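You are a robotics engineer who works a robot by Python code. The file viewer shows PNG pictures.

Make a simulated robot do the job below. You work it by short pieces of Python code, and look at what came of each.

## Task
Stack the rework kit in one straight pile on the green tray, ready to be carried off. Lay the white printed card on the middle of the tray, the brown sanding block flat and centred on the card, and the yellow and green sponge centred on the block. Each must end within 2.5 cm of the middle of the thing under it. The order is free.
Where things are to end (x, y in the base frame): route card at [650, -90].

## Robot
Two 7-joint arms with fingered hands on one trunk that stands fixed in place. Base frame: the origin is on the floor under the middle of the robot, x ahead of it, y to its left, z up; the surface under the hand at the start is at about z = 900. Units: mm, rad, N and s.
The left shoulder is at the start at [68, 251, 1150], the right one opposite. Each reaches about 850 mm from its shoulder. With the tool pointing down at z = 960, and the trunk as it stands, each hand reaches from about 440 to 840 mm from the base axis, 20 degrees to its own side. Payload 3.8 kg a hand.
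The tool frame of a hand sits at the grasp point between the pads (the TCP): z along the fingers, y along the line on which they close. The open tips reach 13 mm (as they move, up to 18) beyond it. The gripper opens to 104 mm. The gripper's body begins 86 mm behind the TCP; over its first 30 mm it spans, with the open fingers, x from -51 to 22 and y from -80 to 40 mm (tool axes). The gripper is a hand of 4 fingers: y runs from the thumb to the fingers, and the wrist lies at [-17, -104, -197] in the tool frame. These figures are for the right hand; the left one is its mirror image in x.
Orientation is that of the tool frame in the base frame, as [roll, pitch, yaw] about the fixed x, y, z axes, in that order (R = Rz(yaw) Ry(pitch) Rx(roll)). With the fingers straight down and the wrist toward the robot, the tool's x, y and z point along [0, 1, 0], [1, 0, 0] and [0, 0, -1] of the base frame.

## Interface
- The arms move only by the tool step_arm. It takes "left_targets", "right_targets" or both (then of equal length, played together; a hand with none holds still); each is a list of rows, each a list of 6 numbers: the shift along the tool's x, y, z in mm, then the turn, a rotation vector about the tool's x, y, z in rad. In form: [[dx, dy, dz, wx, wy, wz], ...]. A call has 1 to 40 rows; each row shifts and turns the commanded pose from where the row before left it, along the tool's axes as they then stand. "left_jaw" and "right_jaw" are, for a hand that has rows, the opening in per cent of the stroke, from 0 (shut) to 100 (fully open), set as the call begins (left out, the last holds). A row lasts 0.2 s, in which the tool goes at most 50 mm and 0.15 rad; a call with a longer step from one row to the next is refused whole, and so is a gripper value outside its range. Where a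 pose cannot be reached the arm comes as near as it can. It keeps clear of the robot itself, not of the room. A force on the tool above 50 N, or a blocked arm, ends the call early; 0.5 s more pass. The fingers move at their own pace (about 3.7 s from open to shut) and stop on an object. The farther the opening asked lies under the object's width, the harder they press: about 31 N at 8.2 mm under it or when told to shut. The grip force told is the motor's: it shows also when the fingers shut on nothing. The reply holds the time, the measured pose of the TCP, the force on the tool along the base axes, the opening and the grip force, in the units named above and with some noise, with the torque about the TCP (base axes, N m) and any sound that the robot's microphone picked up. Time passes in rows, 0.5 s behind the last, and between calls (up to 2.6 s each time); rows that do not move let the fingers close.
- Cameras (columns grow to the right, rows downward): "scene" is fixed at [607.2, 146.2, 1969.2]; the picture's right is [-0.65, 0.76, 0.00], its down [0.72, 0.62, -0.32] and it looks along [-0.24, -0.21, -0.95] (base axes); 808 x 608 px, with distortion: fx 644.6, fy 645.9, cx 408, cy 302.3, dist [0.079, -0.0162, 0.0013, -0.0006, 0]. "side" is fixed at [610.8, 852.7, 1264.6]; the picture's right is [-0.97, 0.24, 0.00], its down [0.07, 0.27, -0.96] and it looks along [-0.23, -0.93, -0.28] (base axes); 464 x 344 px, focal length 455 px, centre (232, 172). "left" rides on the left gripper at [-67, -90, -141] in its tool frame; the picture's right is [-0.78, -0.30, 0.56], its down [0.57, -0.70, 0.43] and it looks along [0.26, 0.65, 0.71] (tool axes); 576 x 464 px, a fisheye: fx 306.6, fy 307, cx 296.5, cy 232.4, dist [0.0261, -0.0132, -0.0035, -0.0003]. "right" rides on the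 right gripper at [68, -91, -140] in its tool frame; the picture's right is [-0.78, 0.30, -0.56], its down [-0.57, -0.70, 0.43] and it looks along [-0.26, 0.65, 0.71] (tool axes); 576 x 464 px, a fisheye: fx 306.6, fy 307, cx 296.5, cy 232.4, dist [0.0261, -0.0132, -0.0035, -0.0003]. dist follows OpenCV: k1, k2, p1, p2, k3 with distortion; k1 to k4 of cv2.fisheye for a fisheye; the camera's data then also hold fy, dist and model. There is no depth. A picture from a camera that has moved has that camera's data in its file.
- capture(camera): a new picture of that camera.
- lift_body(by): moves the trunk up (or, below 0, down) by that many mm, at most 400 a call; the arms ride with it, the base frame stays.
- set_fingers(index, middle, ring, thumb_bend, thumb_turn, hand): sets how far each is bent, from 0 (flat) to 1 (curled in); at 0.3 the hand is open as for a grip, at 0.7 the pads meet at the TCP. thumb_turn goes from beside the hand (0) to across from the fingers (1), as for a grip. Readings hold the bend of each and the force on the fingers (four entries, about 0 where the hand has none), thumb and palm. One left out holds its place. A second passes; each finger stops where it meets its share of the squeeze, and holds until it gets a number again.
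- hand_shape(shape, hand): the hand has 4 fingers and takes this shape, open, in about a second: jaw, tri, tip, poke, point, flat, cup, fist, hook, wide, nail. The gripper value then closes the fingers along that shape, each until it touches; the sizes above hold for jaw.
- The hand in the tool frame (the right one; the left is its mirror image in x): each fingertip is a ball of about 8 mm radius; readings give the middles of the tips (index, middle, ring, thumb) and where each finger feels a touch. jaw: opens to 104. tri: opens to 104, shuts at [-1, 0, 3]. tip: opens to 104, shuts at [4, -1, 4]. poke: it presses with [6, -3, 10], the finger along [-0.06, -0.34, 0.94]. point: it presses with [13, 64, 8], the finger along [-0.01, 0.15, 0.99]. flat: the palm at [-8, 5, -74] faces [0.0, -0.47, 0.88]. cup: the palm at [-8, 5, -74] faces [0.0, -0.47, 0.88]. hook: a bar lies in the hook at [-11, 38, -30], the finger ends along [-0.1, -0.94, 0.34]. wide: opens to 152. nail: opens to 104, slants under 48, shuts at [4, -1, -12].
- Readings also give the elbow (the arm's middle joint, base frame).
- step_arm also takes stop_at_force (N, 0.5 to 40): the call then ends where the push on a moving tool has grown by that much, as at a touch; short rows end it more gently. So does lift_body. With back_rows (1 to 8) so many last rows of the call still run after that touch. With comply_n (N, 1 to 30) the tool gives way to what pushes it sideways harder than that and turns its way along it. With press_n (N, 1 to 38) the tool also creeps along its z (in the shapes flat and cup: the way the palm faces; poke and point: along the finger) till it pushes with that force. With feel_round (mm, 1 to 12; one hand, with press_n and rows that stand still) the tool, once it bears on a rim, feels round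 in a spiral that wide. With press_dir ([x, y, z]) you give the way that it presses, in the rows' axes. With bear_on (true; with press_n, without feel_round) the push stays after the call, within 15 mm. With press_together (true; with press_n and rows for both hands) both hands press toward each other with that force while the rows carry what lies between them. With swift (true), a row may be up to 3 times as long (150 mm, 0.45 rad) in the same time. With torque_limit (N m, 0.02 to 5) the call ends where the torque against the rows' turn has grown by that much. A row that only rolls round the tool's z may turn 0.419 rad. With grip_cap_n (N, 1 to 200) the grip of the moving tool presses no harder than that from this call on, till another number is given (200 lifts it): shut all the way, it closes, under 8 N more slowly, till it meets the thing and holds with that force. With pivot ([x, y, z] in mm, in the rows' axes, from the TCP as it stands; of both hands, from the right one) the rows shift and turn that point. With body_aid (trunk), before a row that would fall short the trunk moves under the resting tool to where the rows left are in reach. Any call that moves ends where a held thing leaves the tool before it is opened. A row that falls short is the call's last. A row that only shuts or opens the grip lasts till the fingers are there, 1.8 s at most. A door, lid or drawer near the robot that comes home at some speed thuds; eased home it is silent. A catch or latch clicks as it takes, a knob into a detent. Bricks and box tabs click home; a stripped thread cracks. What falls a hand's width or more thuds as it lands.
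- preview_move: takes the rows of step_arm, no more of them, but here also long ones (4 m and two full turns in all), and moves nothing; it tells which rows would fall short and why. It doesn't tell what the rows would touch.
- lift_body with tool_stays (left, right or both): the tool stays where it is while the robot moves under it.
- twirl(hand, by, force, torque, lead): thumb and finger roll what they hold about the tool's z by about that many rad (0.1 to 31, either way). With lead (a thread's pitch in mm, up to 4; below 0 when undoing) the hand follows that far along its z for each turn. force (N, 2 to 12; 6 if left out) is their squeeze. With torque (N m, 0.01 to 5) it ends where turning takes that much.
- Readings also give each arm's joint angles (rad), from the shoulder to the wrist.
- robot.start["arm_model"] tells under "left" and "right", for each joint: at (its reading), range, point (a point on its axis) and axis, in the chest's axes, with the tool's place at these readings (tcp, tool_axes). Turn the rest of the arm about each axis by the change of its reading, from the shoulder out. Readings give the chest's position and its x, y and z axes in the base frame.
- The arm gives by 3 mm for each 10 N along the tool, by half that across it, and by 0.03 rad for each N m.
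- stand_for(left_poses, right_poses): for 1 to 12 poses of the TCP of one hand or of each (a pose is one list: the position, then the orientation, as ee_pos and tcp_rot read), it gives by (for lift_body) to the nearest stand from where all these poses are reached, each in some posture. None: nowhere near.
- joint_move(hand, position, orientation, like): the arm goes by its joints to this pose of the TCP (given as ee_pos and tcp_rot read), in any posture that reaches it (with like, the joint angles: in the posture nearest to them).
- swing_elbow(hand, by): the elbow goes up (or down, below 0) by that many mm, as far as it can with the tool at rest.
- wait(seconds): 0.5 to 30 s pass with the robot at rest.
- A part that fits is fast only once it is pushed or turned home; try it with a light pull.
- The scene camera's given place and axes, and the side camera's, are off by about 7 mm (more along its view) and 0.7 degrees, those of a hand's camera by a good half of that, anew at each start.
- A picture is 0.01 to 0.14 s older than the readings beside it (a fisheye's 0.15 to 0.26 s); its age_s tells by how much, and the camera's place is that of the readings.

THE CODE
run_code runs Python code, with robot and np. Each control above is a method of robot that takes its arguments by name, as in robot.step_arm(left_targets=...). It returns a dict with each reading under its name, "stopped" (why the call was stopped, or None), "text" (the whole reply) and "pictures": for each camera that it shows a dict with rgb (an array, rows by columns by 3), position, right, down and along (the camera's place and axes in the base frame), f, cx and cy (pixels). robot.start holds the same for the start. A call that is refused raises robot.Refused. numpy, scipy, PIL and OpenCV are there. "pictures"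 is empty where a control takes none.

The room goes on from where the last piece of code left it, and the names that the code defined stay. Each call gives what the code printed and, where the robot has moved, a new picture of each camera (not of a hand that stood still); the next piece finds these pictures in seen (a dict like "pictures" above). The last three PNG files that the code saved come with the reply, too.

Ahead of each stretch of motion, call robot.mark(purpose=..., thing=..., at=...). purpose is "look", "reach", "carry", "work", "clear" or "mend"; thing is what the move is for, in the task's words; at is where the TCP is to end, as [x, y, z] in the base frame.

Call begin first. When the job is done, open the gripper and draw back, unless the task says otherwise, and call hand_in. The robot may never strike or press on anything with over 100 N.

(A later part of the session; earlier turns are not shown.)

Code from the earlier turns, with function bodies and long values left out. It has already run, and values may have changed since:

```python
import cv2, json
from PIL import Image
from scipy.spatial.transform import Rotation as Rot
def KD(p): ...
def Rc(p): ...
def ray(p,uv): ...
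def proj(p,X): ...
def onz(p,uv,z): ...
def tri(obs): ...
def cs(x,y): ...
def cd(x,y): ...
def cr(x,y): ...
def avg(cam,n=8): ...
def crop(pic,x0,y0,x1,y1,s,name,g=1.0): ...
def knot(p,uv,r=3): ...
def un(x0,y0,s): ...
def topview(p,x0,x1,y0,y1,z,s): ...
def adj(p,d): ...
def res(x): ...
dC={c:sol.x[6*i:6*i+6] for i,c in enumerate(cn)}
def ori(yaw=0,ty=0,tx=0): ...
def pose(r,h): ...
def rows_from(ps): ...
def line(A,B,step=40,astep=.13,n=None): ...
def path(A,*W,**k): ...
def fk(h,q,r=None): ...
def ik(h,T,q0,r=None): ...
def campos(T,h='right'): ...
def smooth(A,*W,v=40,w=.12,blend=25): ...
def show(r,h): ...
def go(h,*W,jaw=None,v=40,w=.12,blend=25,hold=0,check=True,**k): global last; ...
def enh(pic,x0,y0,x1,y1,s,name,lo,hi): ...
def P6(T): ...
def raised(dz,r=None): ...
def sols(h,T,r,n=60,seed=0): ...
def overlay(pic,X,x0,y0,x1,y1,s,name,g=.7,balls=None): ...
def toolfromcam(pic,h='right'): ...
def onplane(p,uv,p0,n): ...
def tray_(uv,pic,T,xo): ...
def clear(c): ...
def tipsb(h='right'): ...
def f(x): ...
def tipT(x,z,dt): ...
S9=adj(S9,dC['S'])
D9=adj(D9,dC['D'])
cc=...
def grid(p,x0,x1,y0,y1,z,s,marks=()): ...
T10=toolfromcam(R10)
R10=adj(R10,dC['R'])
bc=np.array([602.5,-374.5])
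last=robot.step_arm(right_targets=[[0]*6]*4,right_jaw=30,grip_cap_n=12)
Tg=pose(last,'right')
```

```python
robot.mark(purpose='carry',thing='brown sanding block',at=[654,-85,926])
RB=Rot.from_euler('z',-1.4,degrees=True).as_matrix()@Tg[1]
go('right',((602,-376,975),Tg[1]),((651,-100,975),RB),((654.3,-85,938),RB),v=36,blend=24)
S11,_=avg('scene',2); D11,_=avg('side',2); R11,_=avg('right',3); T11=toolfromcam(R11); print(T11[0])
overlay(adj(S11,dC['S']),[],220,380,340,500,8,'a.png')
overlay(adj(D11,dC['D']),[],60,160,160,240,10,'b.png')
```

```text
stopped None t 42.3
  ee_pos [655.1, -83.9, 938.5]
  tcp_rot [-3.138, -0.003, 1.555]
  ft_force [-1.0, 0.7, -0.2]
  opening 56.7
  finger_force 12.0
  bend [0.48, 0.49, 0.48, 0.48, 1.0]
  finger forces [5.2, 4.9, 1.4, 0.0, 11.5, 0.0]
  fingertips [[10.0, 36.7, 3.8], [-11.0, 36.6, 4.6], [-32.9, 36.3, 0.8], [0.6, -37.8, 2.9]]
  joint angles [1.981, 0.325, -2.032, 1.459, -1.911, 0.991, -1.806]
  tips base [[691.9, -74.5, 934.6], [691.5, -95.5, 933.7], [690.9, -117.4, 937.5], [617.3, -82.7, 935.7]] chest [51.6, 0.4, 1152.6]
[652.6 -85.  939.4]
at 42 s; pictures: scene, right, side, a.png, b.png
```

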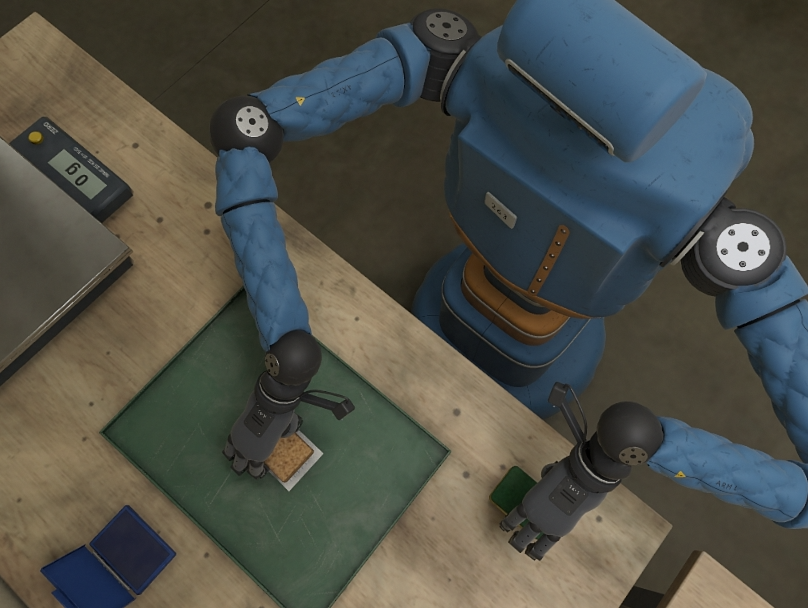

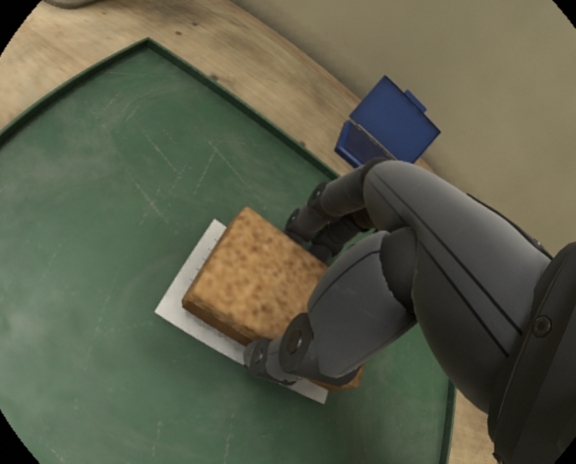

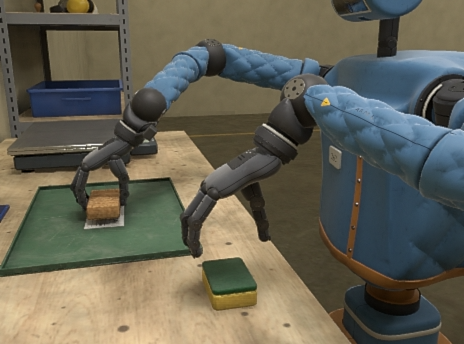

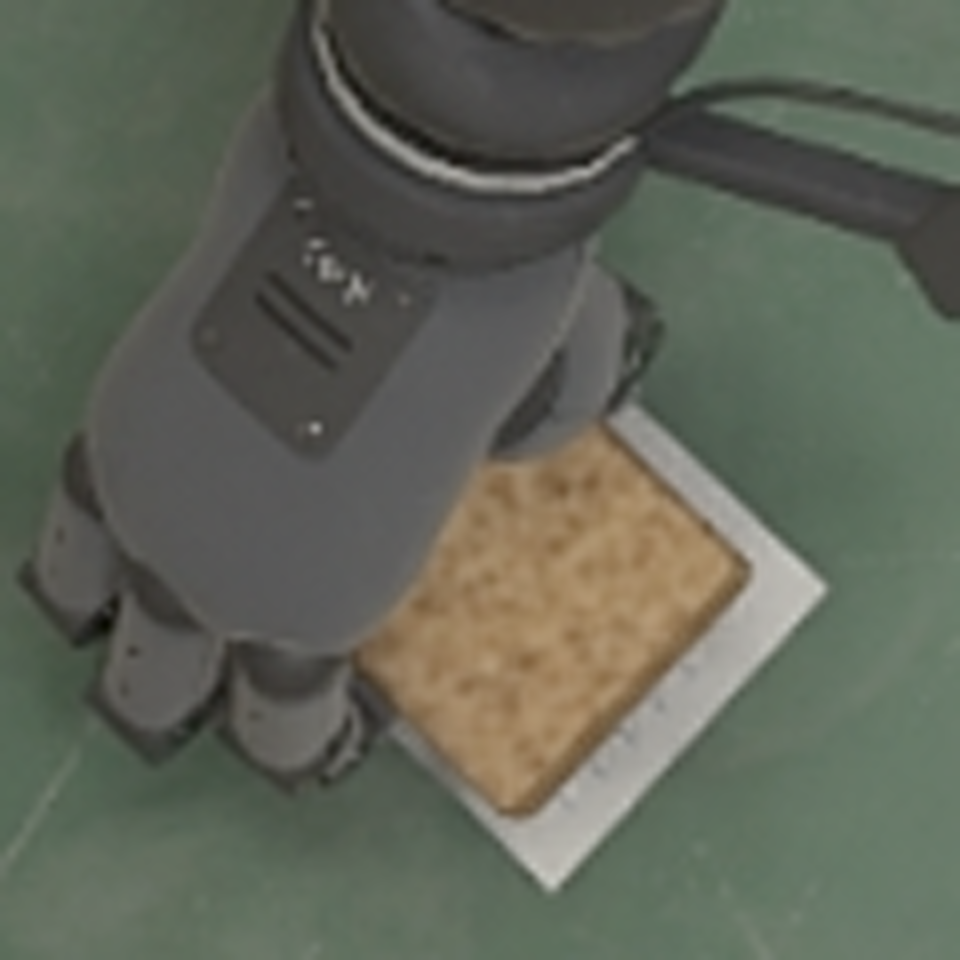

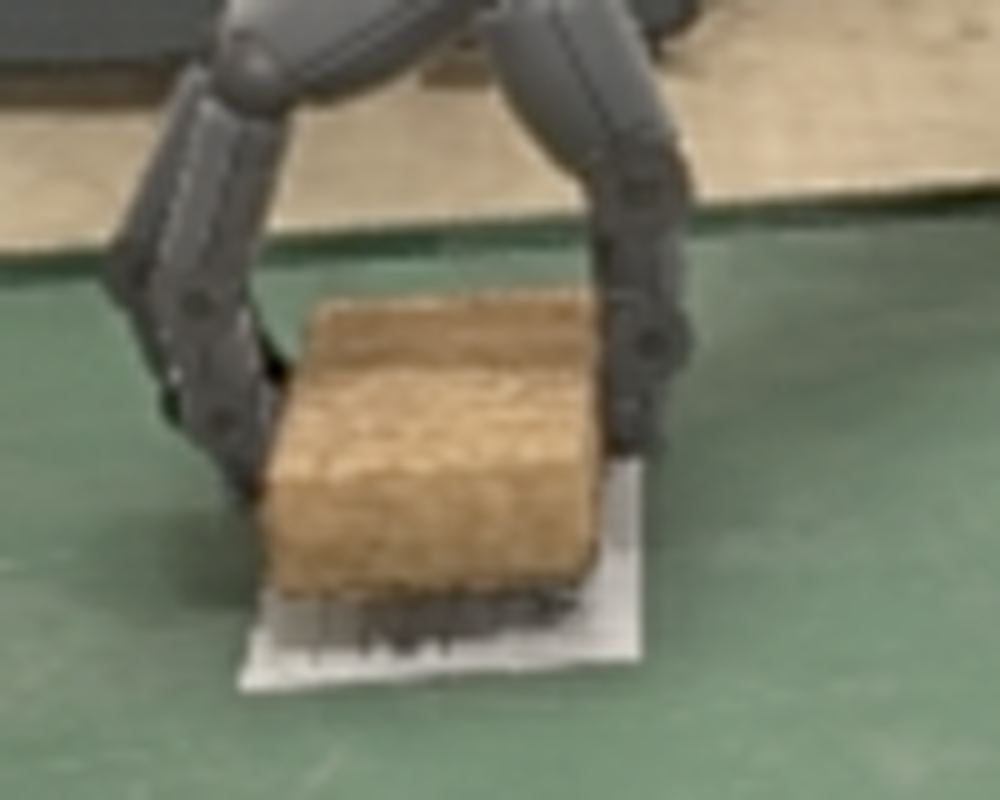

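```python
A=pose(last,'right'); p1=np.array([654.3,-84,928.]); p2=np.array([654.3,-84,921.])
last=robot.step_arm(right_targets=rows_from([A]+line(A,(p1,RB),n=3)+line((p1,RB),(p2,RB),n=5)),stop_at_force=3); show(last,'right')
```

```text
stopped stopped in row 7 (right hand): the force on the tool changed by as much as was asked; the commanded pose now lies on the row's line, as far along as the tool got t 44.1
  ee_pos [654.1, -83.7, 926.4]
  tcp_rot [3.141, -0.007, 1.547]
  ft_force [0.4, -0.8, 1.1]
  opening 56.7
  finger_force 11.7
  bend [0.48, 0.49, 0.48, 0.48, 1.0]
  finger forces [5.2, 5.0, 1.5, 0.0, 11.6, 0.0]
  fingertips [[10.0, 36.7, 3.8], [-11.0, 36.6, 4.6], [-32.9, 36.3, 0.8], [0.6, -37.8, 2.9]]
  joint angles [1.96, 0.325, -2.042, 1.464, -1.946, 0.981, -1.768]
  tips base [[691.0, -74.5, 922.7], [690.4, -95.5, 921.7], [689.6, -117.4, 925.4], [616.3, -82.2, 923.5]] chest [51.4, 0.4, 1152.6]
at 44 s; pictures: scene, right, side
```

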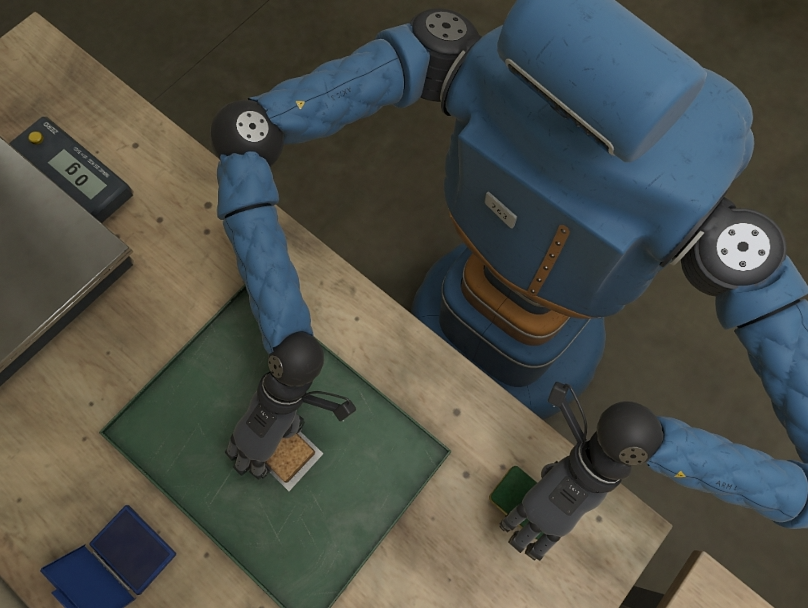

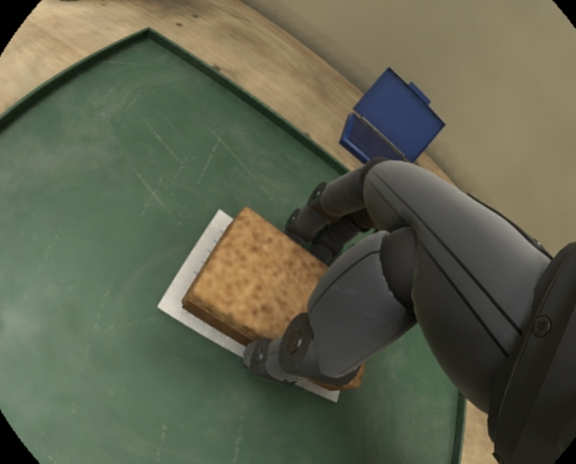

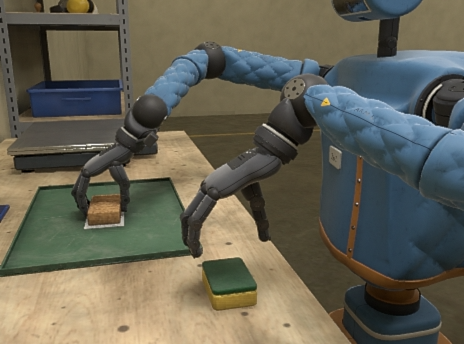

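```python
robot.mark(purpose='clear',thing='brown sanding block',at=[520,-370,1060])
last=robot.step_arm(right_targets=[[0]*6],right_jaw=56); show(last,'right')
assert last['right_opening']>72
go('right',((654,-84,995),RB),((520,-370,1060),ori()),v=45,blend=24)
S12,_=avg('scene',3); S12=adj(S12,dC['S']); L12,_=avg('left',4); TL=toolfromcam(L12,'left'); print(TL[0],last['left_ee_pos']); L12=adj(L12,dC['L'])
Image.fromarray(np.hstack([grid(S12,590,720,-170,-10,z,5,[(655,-88)]) for z in (905.5,933.5)])).save('a.png')
overlay(L12,[[469.8+a,263.5+b,z] for a in(-32,32) for b in(-47.5,47.5) for z in (900,932)],220,160,460,420,4,'b.png',balls=tipsb('left'))
```

```text
stopped None t 45.4
  ee_pos [653.9, -84.1, 925.9]
  tcp_rot [3.141, -0.008, 1.547]
  ft_force [0.5, -0.3, 1.0]
  opening 86.8
  finger_force 0.1
  bend [0.37, 0.37, 0.37, 0.37, 0.99]
  finger forces [0.1, 0.0, 0.1, 0.0, 0.1, 0.0]
  fingertips [[10.8, 50.1, 3.7], [-11.3, 50.2, 4.0], [-34.3, 50.2, 1.6], [-0.1, -51.9, 3.0]]
  joint angles [1.96, 0.326, -2.042, 1.466, -1.946, 0.981, -1.768]
  tips base [[704.2, -74.5, 922.3], [703.8, -96.6, 921.8], [703.3, -119.6, 924.1], [602.0, -82.9, 922.9]] chest [51.6, 0.4, 1152.6]
stopped None t 48.7
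  ee_pos [518.6, -369.5, 1062.3]
  tcp_rot [-3.141, -0.003, 1.567]
  ft_force [0.7, 0.6, 0.2]
  opening 86.8
  finger_force 0.0
  bend [0.37, 0.37, 0.37, 0.37, 0.98]
  finger forces [0.0, 0.1, 0.1, 0.1, 0.0, 0.0]
  fingertips [[10.8, 50.1, 3.7], [-11.3, 50.2, 4.0], [-34.3, 50.2, 1.6], [0.4, -50.1, 3.5]]
  joint angles [2.423, 1.279, -2.051, 2.005, -1.73, 1.194, -2.384]
  tips base [[568.7, -358.9, 1058.6], [568.8, -381.0, 1058.2], [568.7, -404.0, 1060.6], [468.5, -368.9, 1058.8]] chest [51.5, -0.8, 1151.0]
[470.2 258.  987.5] [469.4, 259.8, 987.5]
at 49 s; pictures: scene, right, side, a.png, b.png
```

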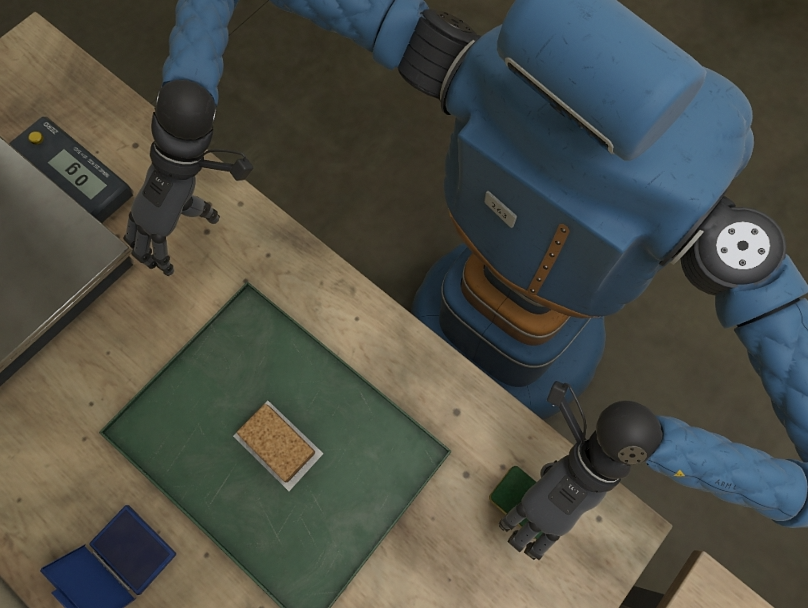

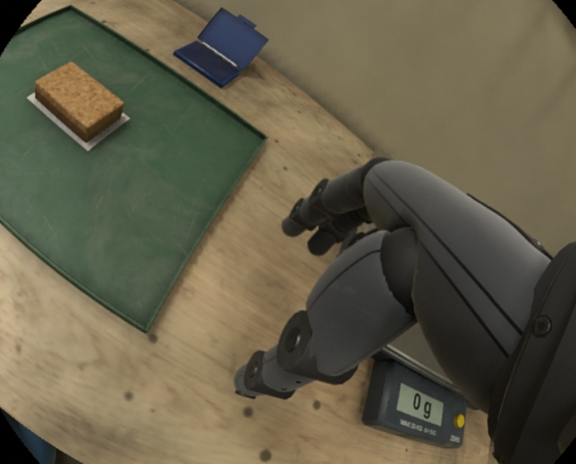

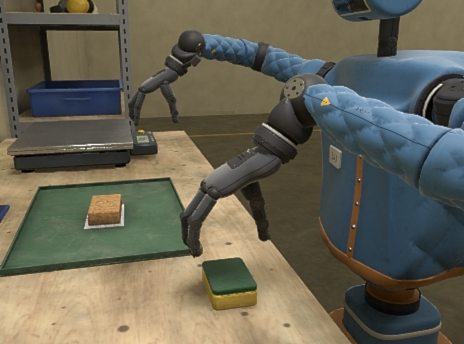

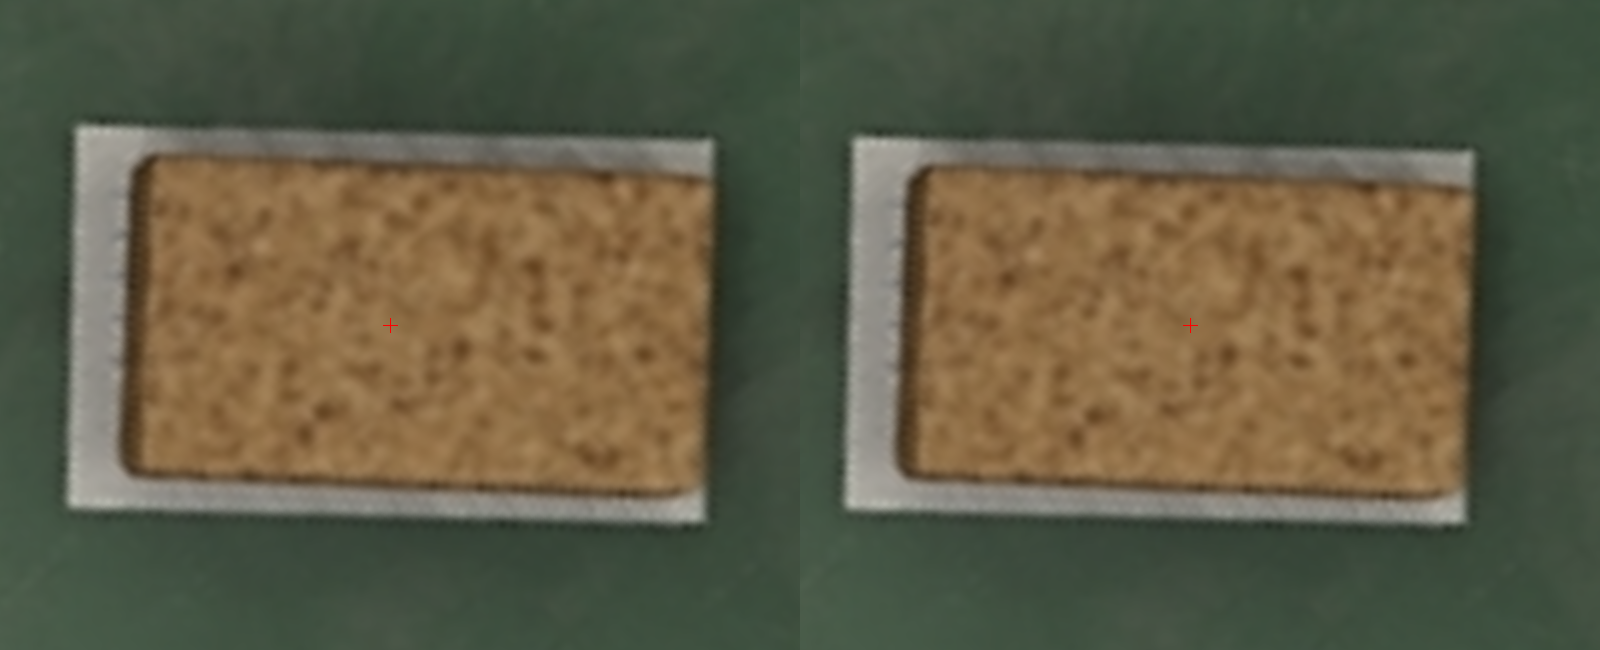

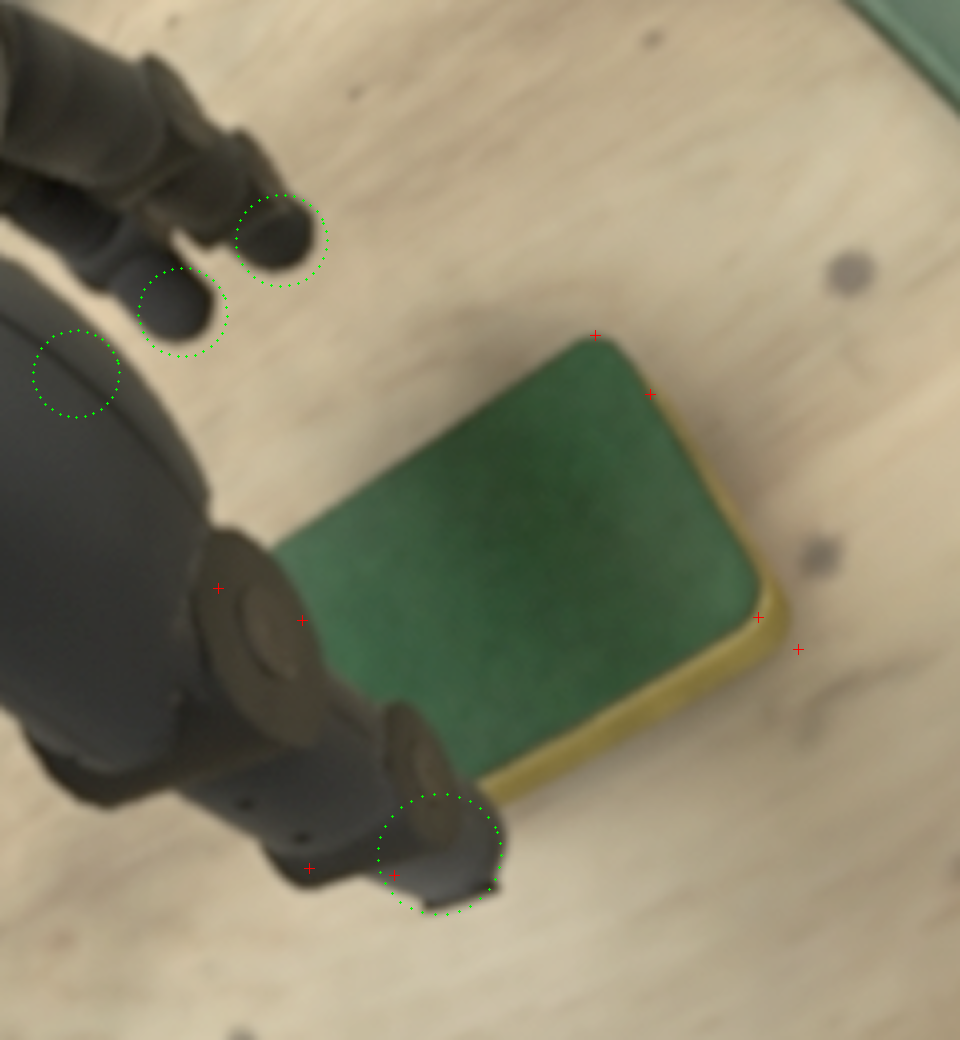

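```python
robot.mark(purpose='reach',thing='yellow and green sponge',at=[471,258,921])
go('left',((471,258,921),ori()),v=28)
last=robot.step_arm(left_targets=[[0]*6]*4,left_jaw=48,grip_cap_n=6); show(last,'left'); print(last.get('left_touch'))
Tg=pose(last,'left')
```

```text
stopped None t 49.9
  ee_pos [470.4, 258.5, 920.1]
  tcp_rot [-3.14, -0.002, 1.575]
  ft_force [0.4, -0.3, -0.5]
  opening 89.4
  finger_force 0.0
  bend [0.36, 0.36, 0.35, 0.36, 0.98]
  finger forces [0.0, 0.0, 0.0, 0.1, 0.0, 0.1]
  fingertips [[-11.8, 52.6, 4.4], [11.4, 52.2, 4.1], [34.0, 53.1, 0.0], [0.7, -54.3, 2.6]]
  joint angles [1.262, 1.147, -1.194, 2.339, 0.836, -1.41, 1.171]
  tips base [[523.0, 246.9, 915.6], [522.5, 270.1, 915.9], [523.4, 292.7, 920.1], [416.1, 259.0, 917.6]] chest [51.4, -0.8, 1151.1]
stopped None t 51.8
  ee_pos [470.4, 258.2, 920.3]
  tcp_rot [-3.14, -0.002, 1.573]
  ft_force [-0.3, 0.8, 0.8]
  opening 47.3
  finger_force 2.8
  bend [0.52, 0.52, 0.54, 0.51, 1.0]
  finger forces [0.1, 0.1, 0.0, 0.0, 0.1, 0.1]
  fingertips [[-9.9, 30.8, 4.5], [11.2, 31.5, 3.6], [31.7, 29.4, 1.5], [0.2, -33.4, 2.9]]
  joint angles [1.262, 1.147, -1.194, 2.34, 0.836, -1.41, 1.171]
  tips base [[501.2, 248.4, 915.7], [501.9, 269.5, 916.7], [499.7, 290.0, 918.8], [437.0, 258.3, 917.5]] chest [51.4, -0.9, 1151.0]
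None
at 52 s; pictures: scene, left, side
```

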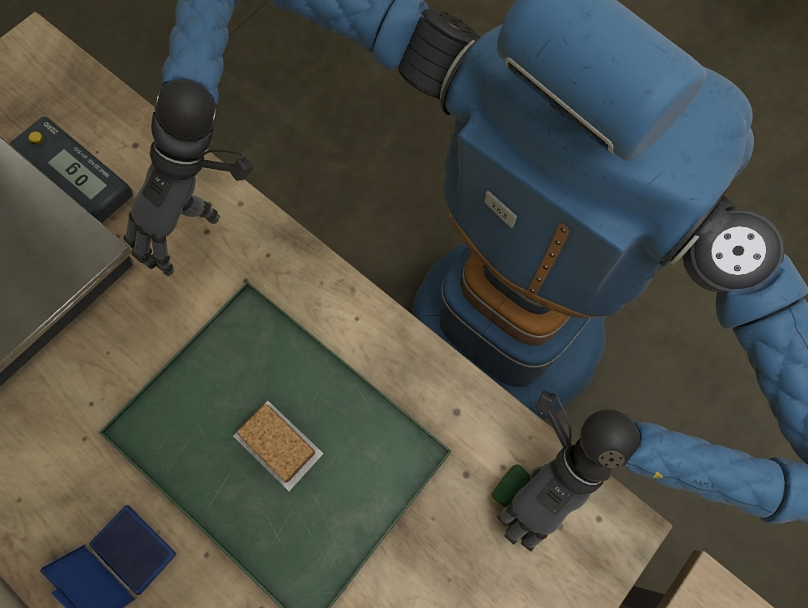

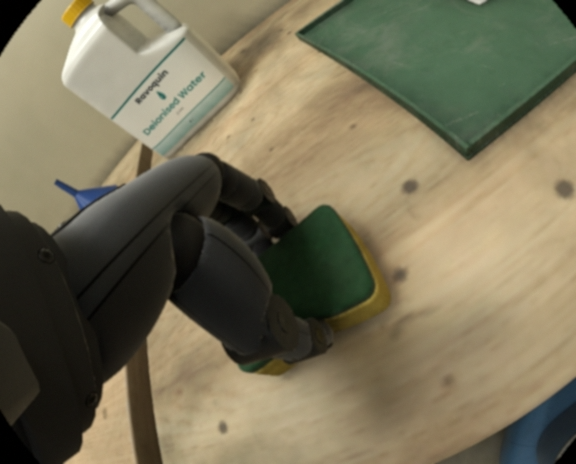

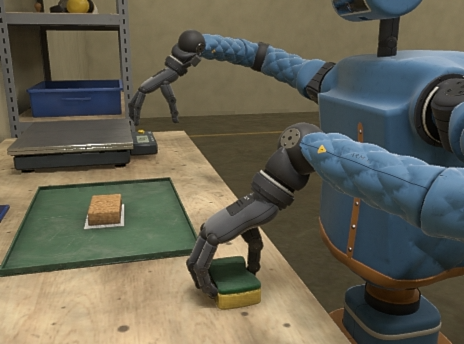

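```python
L13,_=avg('left',4); D13,_=avg('side',2)
overlay(adj(L13,dC['L']),[],210,170,420,400,4,'a.png',balls=tipsb('left'))
overlay(adj(D13,dC['D']),[],175,220,285,320,9,'b.png',balls=tipsb('left'))
```

```text
at 52 s; pictures: a.png, b.png
```

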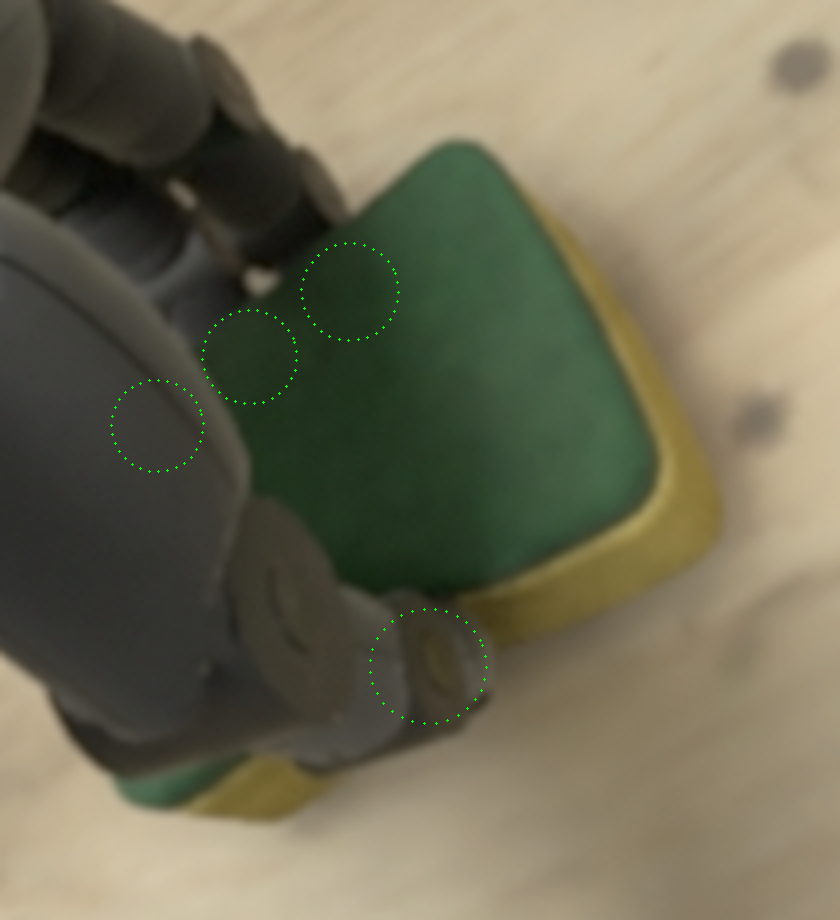

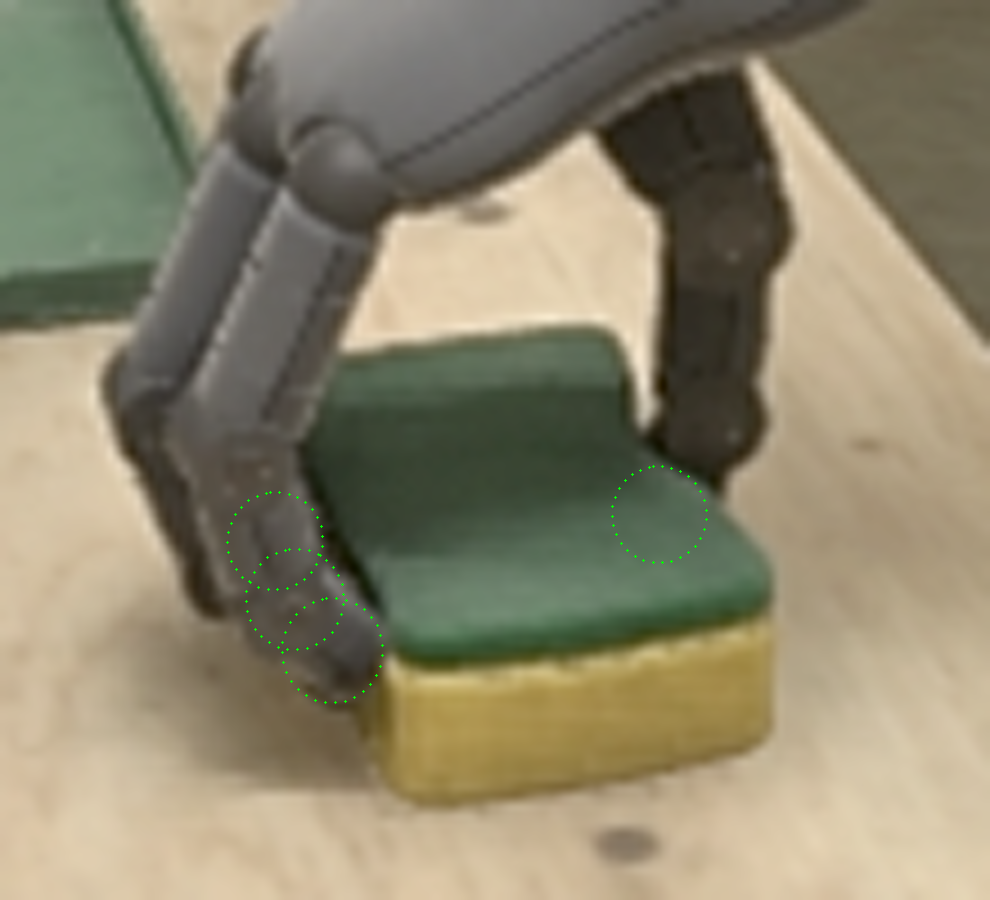

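```python
robot.mark(purpose='carry',thing='yellow and green sponge',at=[654,-94,953.5])
RS=Rot.from_euler('z',-2,degrees=True).as_matrix()@Tg[1]
go('left',((474,252,990),Tg[1]),((648,-82,1003),RS),((654,-94,967),RS),v=38,blend=28)
S14,_=avg('scene',2); D14,_=avg('side',2); L14,_=avg('left',3); print(toolfromcam(L14,'left')[0])
Image.fromarray(grid(adj(S14,dC['S']),590,720,-180,-10,978.5,5,[(654+a,-89+b) for a in(-32,32) for b in(-47.5,47.5)])).save('a.png')
overlay(adj(D14,dC['D']),[],60,150,160,240,10,'b.png')
```

```text
stopped None t 55.7
  ee_pos [653.2, -95.9, 971.2]
  tcp_rot [-3.141, -0.001, 1.53]
  ft_force [-0.2, 0.0, -0.1]
  opening 50.0
  finger_force 0.6
  bend [0.51, 0.52, 0.55, 0.49, 0.99]
  finger forces [0.0, 0.0, 0.0, 0.0, 0.1, 0.1]
  fingertips [[-10.2, 31.4, 4.4], [11.2, 31.5, 3.6], [31.8, 28.3, 0.3], [-1.1, -37.5, 3.6]]
  joint angles [1.71, -0.131, -1.511, 0.97, 0.972, -1.316, 1.121]
  tips base [[684.2, -107.4, 966.8], [685.1, -86.0, 967.6], [682.8, -65.3, 970.9], [615.7, -95.5, 967.6]] chest [50.8, -1.5, 1151.4]
[654.  -97.8 971.4]
at 56 s; pictures: scene, left, side, a.png, b.png
```

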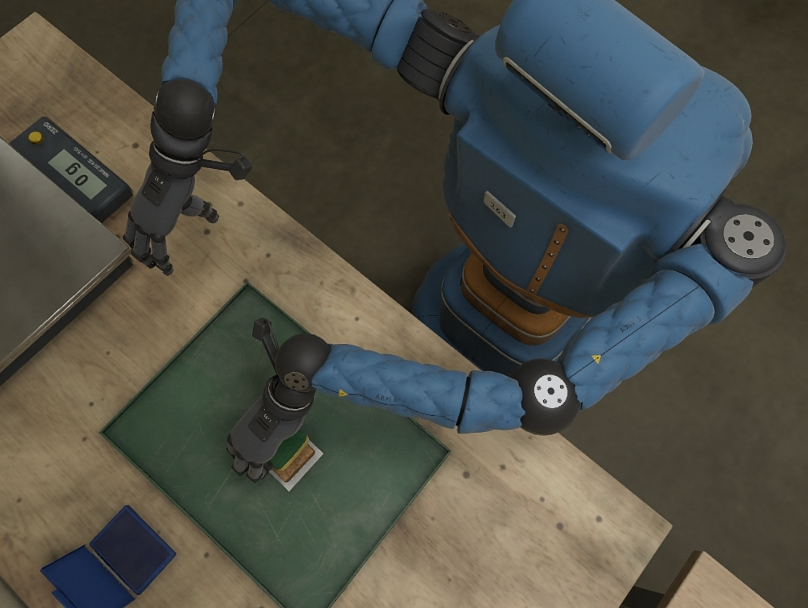

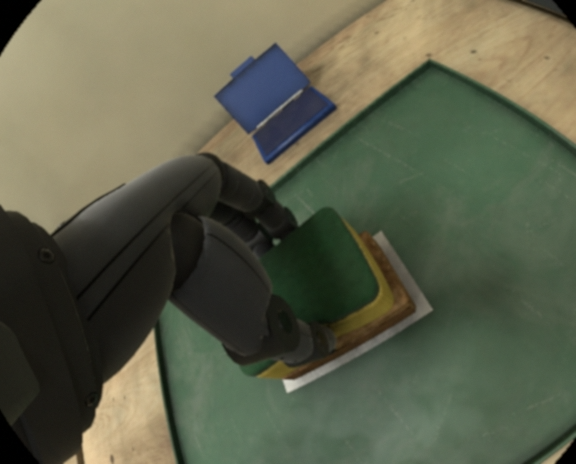

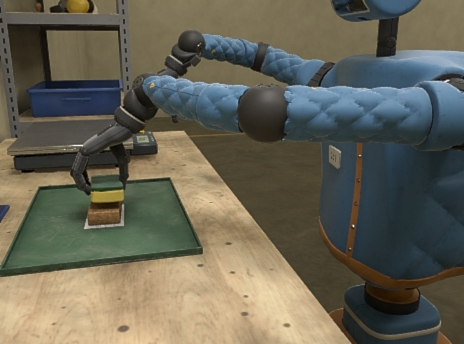

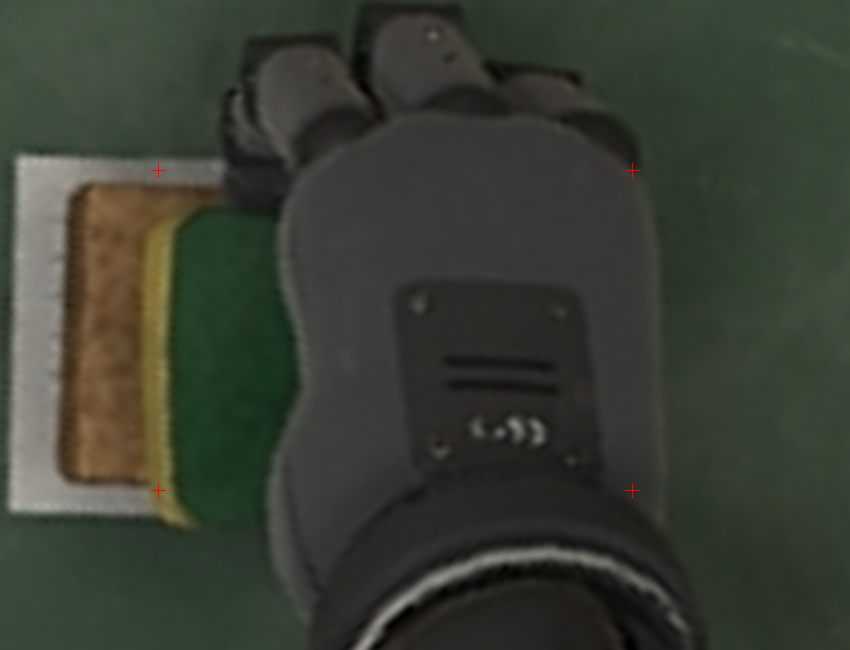

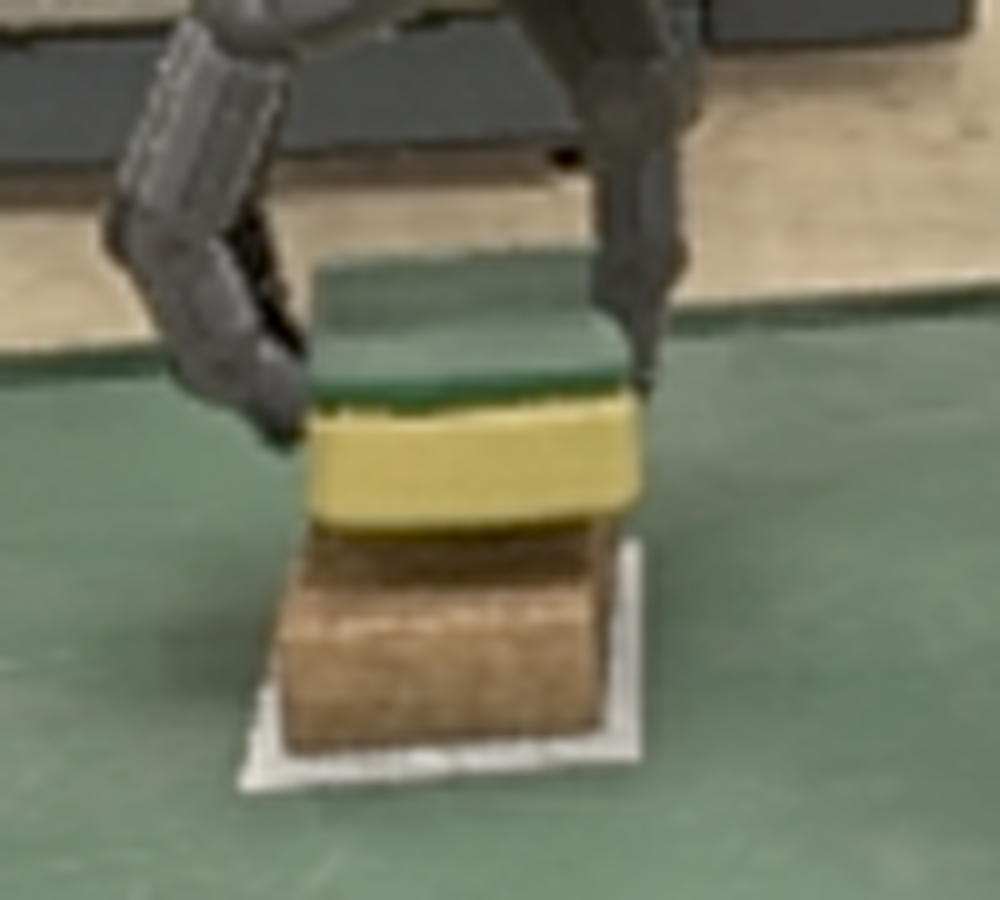

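```python
A=pose(last,'left'); RS=Rot.from_euler('z',-1.5,degrees=True).as_matrix()@A[1]
p1=np.array([657.5,-94,959.]); p2=np.array([657.5,-94,953.])
robot.mark(purpose='carry',thing='yellow and green sponge',at=[657.5,-94,953])
last=robot.step_arm(left_targets=rows_from([A]+line(A,(p1,RS),n=3)+line((p1,RS),(p2,RS),n=3)),stop_at_force=3); show(last,'left')
D15,_=avg('side',2); overlay(adj(D15,dC['D']),[],60,150,160,240,10,'b.png')
```

```text
stopped stopped in row 6 (left hand): the force on the tool changed by as much as was asked; the commanded pose now lies on the row's line, as far along as the tool got t 57.6
  ee_pos [656.4, -92.4, 954.4]
  tcp_rot [-3.138, -0.002, 1.509]
  ft_force [0.4, -0.2, 2.2]
  opening 50.0
  finger_force 0.8
  bend [0.51, 0.52, 0.55, 0.49, 0.99]
  finger forces [0.0, 0.0, 0.0, 0.0, 0.0, 0.0]
  fingertips [[-10.2, 31.4, 4.4], [11.2, 31.5, 3.6], [31.7, 27.1, -0.4], [-1.1, -37.5, 3.6]]
  joint angles [1.679, -0.124, -1.517, 0.956, 0.958, -1.279, 1.091]
  tips base [[687.1, -104.5, 949.9], [688.5, -83.2, 950.7], [685.4, -62.4, 954.8], [618.9, -91.2, 950.9]] chest [50.6, -1.5, 1151.4]
at 58 s; pictures: scene, left, side, b.png
```

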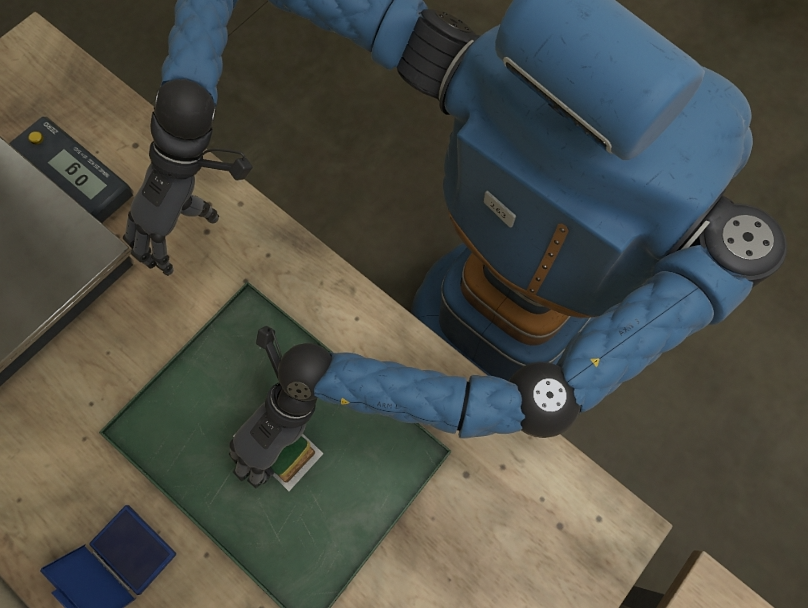

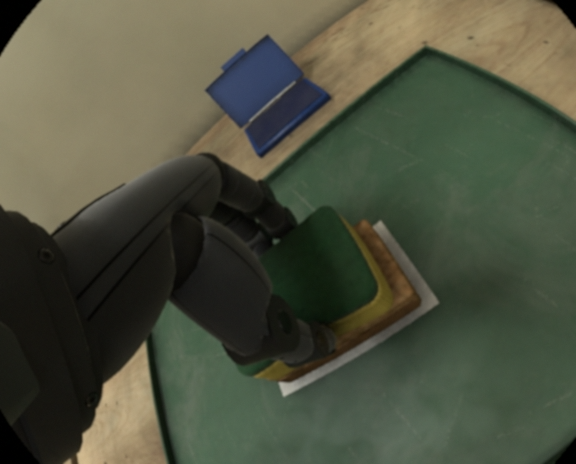

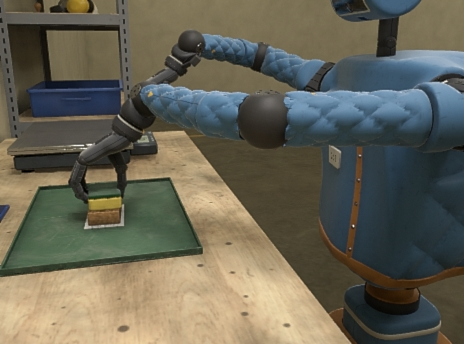

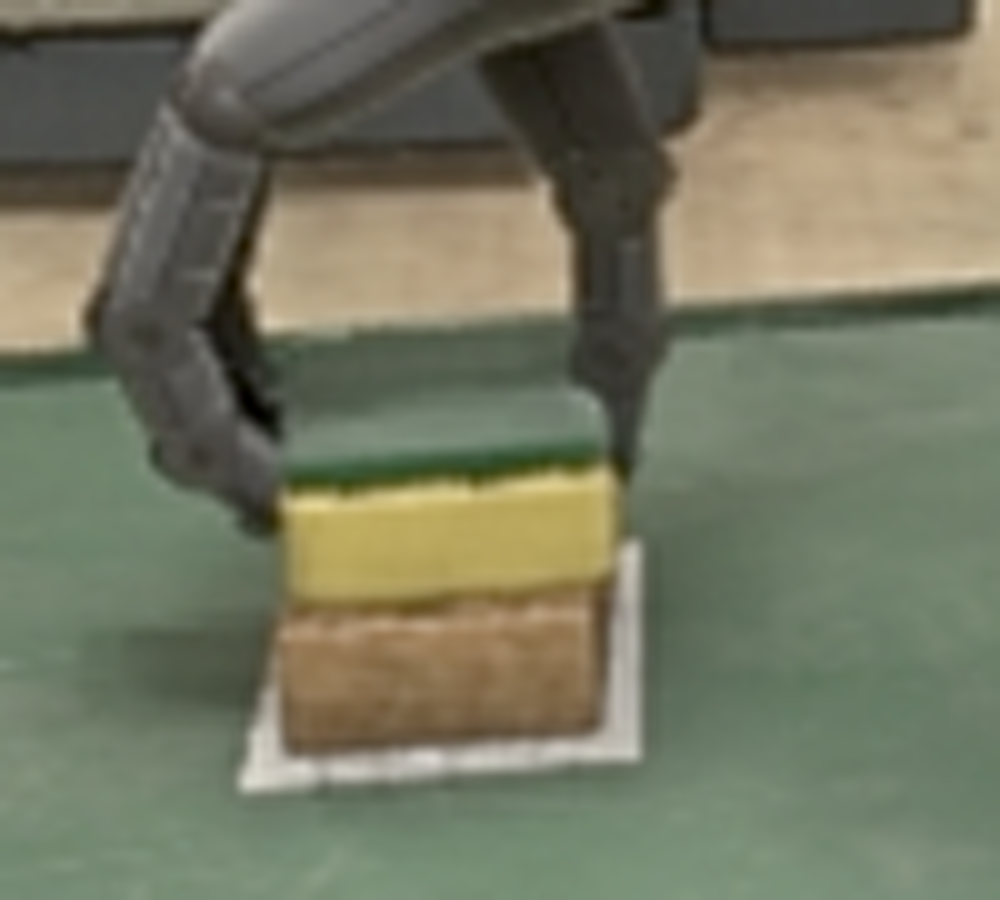

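```python
robot.mark(purpose='clear',thing='yellow and green sponge',at=[510,230,1070])
last=robot.step_arm(left_targets=[[0]*6],left_jaw=92); show(last,'left')
assert last['left_opening']>84
go('left',((656,-92,1030),RS),((510,230,1070),ori()),v=45,blend=24)
S16,_=avg('scene',3); S16=adj(S16,dC['S']); D16,_=avg('side',3); R16,_=avg('right',4)
Image.fromarray(np.hstack([grid(S16,590,720,-175,-5,z,4,[(650,-90)]) for z in (905.5,965.5)])).save('a.png')
overlay(adj(D16,dC['D']),[],60,160,160,240,9,'b.png')
crop(R16,0,10,180,170,5,'c.png',.8)
```

```text
stopped None t 58.6
  ee_pos [656.9, -92.0, 954.3]
  tcp_rot [-3.138, -0.002, 1.509]
  ft_force [0.1, 0.0, -0.8]
  opening 94.0
  finger_force 0.1
  bend [0.33, 0.33, 0.33, 0.35, 0.98]
  finger forces [0.0, 0.0, 0.0, 0.0, 0.1, 0.0]
  fingertips [[-11.9, 55.8, 4.0], [10.6, 55.9, 3.9], [34.4, 54.8, 0.5], [0.0, -56.9, 1.3]]
  joint angles [1.679, -0.124, -1.517, 0.958, 0.958, -1.279, 1.093]
  tips base [[711.8, -107.3, 950.1], [713.3, -84.9, 950.2], [713.7, -61.0, 953.7], [600.1, -88.5, 953.2]] chest [50.8, -1.5, 1151.4]
stopped None t 62.2
  ee_pos [510.3, 229.8, 1068.6]
  tcp_rot [3.14, 0.003, 1.572]
  ft_force [-1.2, -0.3, -0.1]
  opening 93.9
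  finger_force 0.1
  bend [0.33, 0.33, 0.33, 0.35, 0.98]
  finger forces [0.1, 0.1, 0.0, 0.0, 0.1, 0.0]
  fingertips [[-11.9, 55.8, 4.0], [10.6, 55.9, 3.9], [34.1, 55.8, -0.2], [0.0, -56.9, 1.3]]
  joint angles [1.829, 0.979, -1.333, 2.129, 1.227, -1.55, 1.121]
  tips base [[566.1, 218.0, 1064.7], [566.2, 240.5, 1064.8], [566.1, 264.0, 1068.8], [453.4, 229.7, 1067.2]] chest [50.4, -0.1, 1153.2]
at 62 s; pictures: scene, left, side, a.png, b.png, c.png
```

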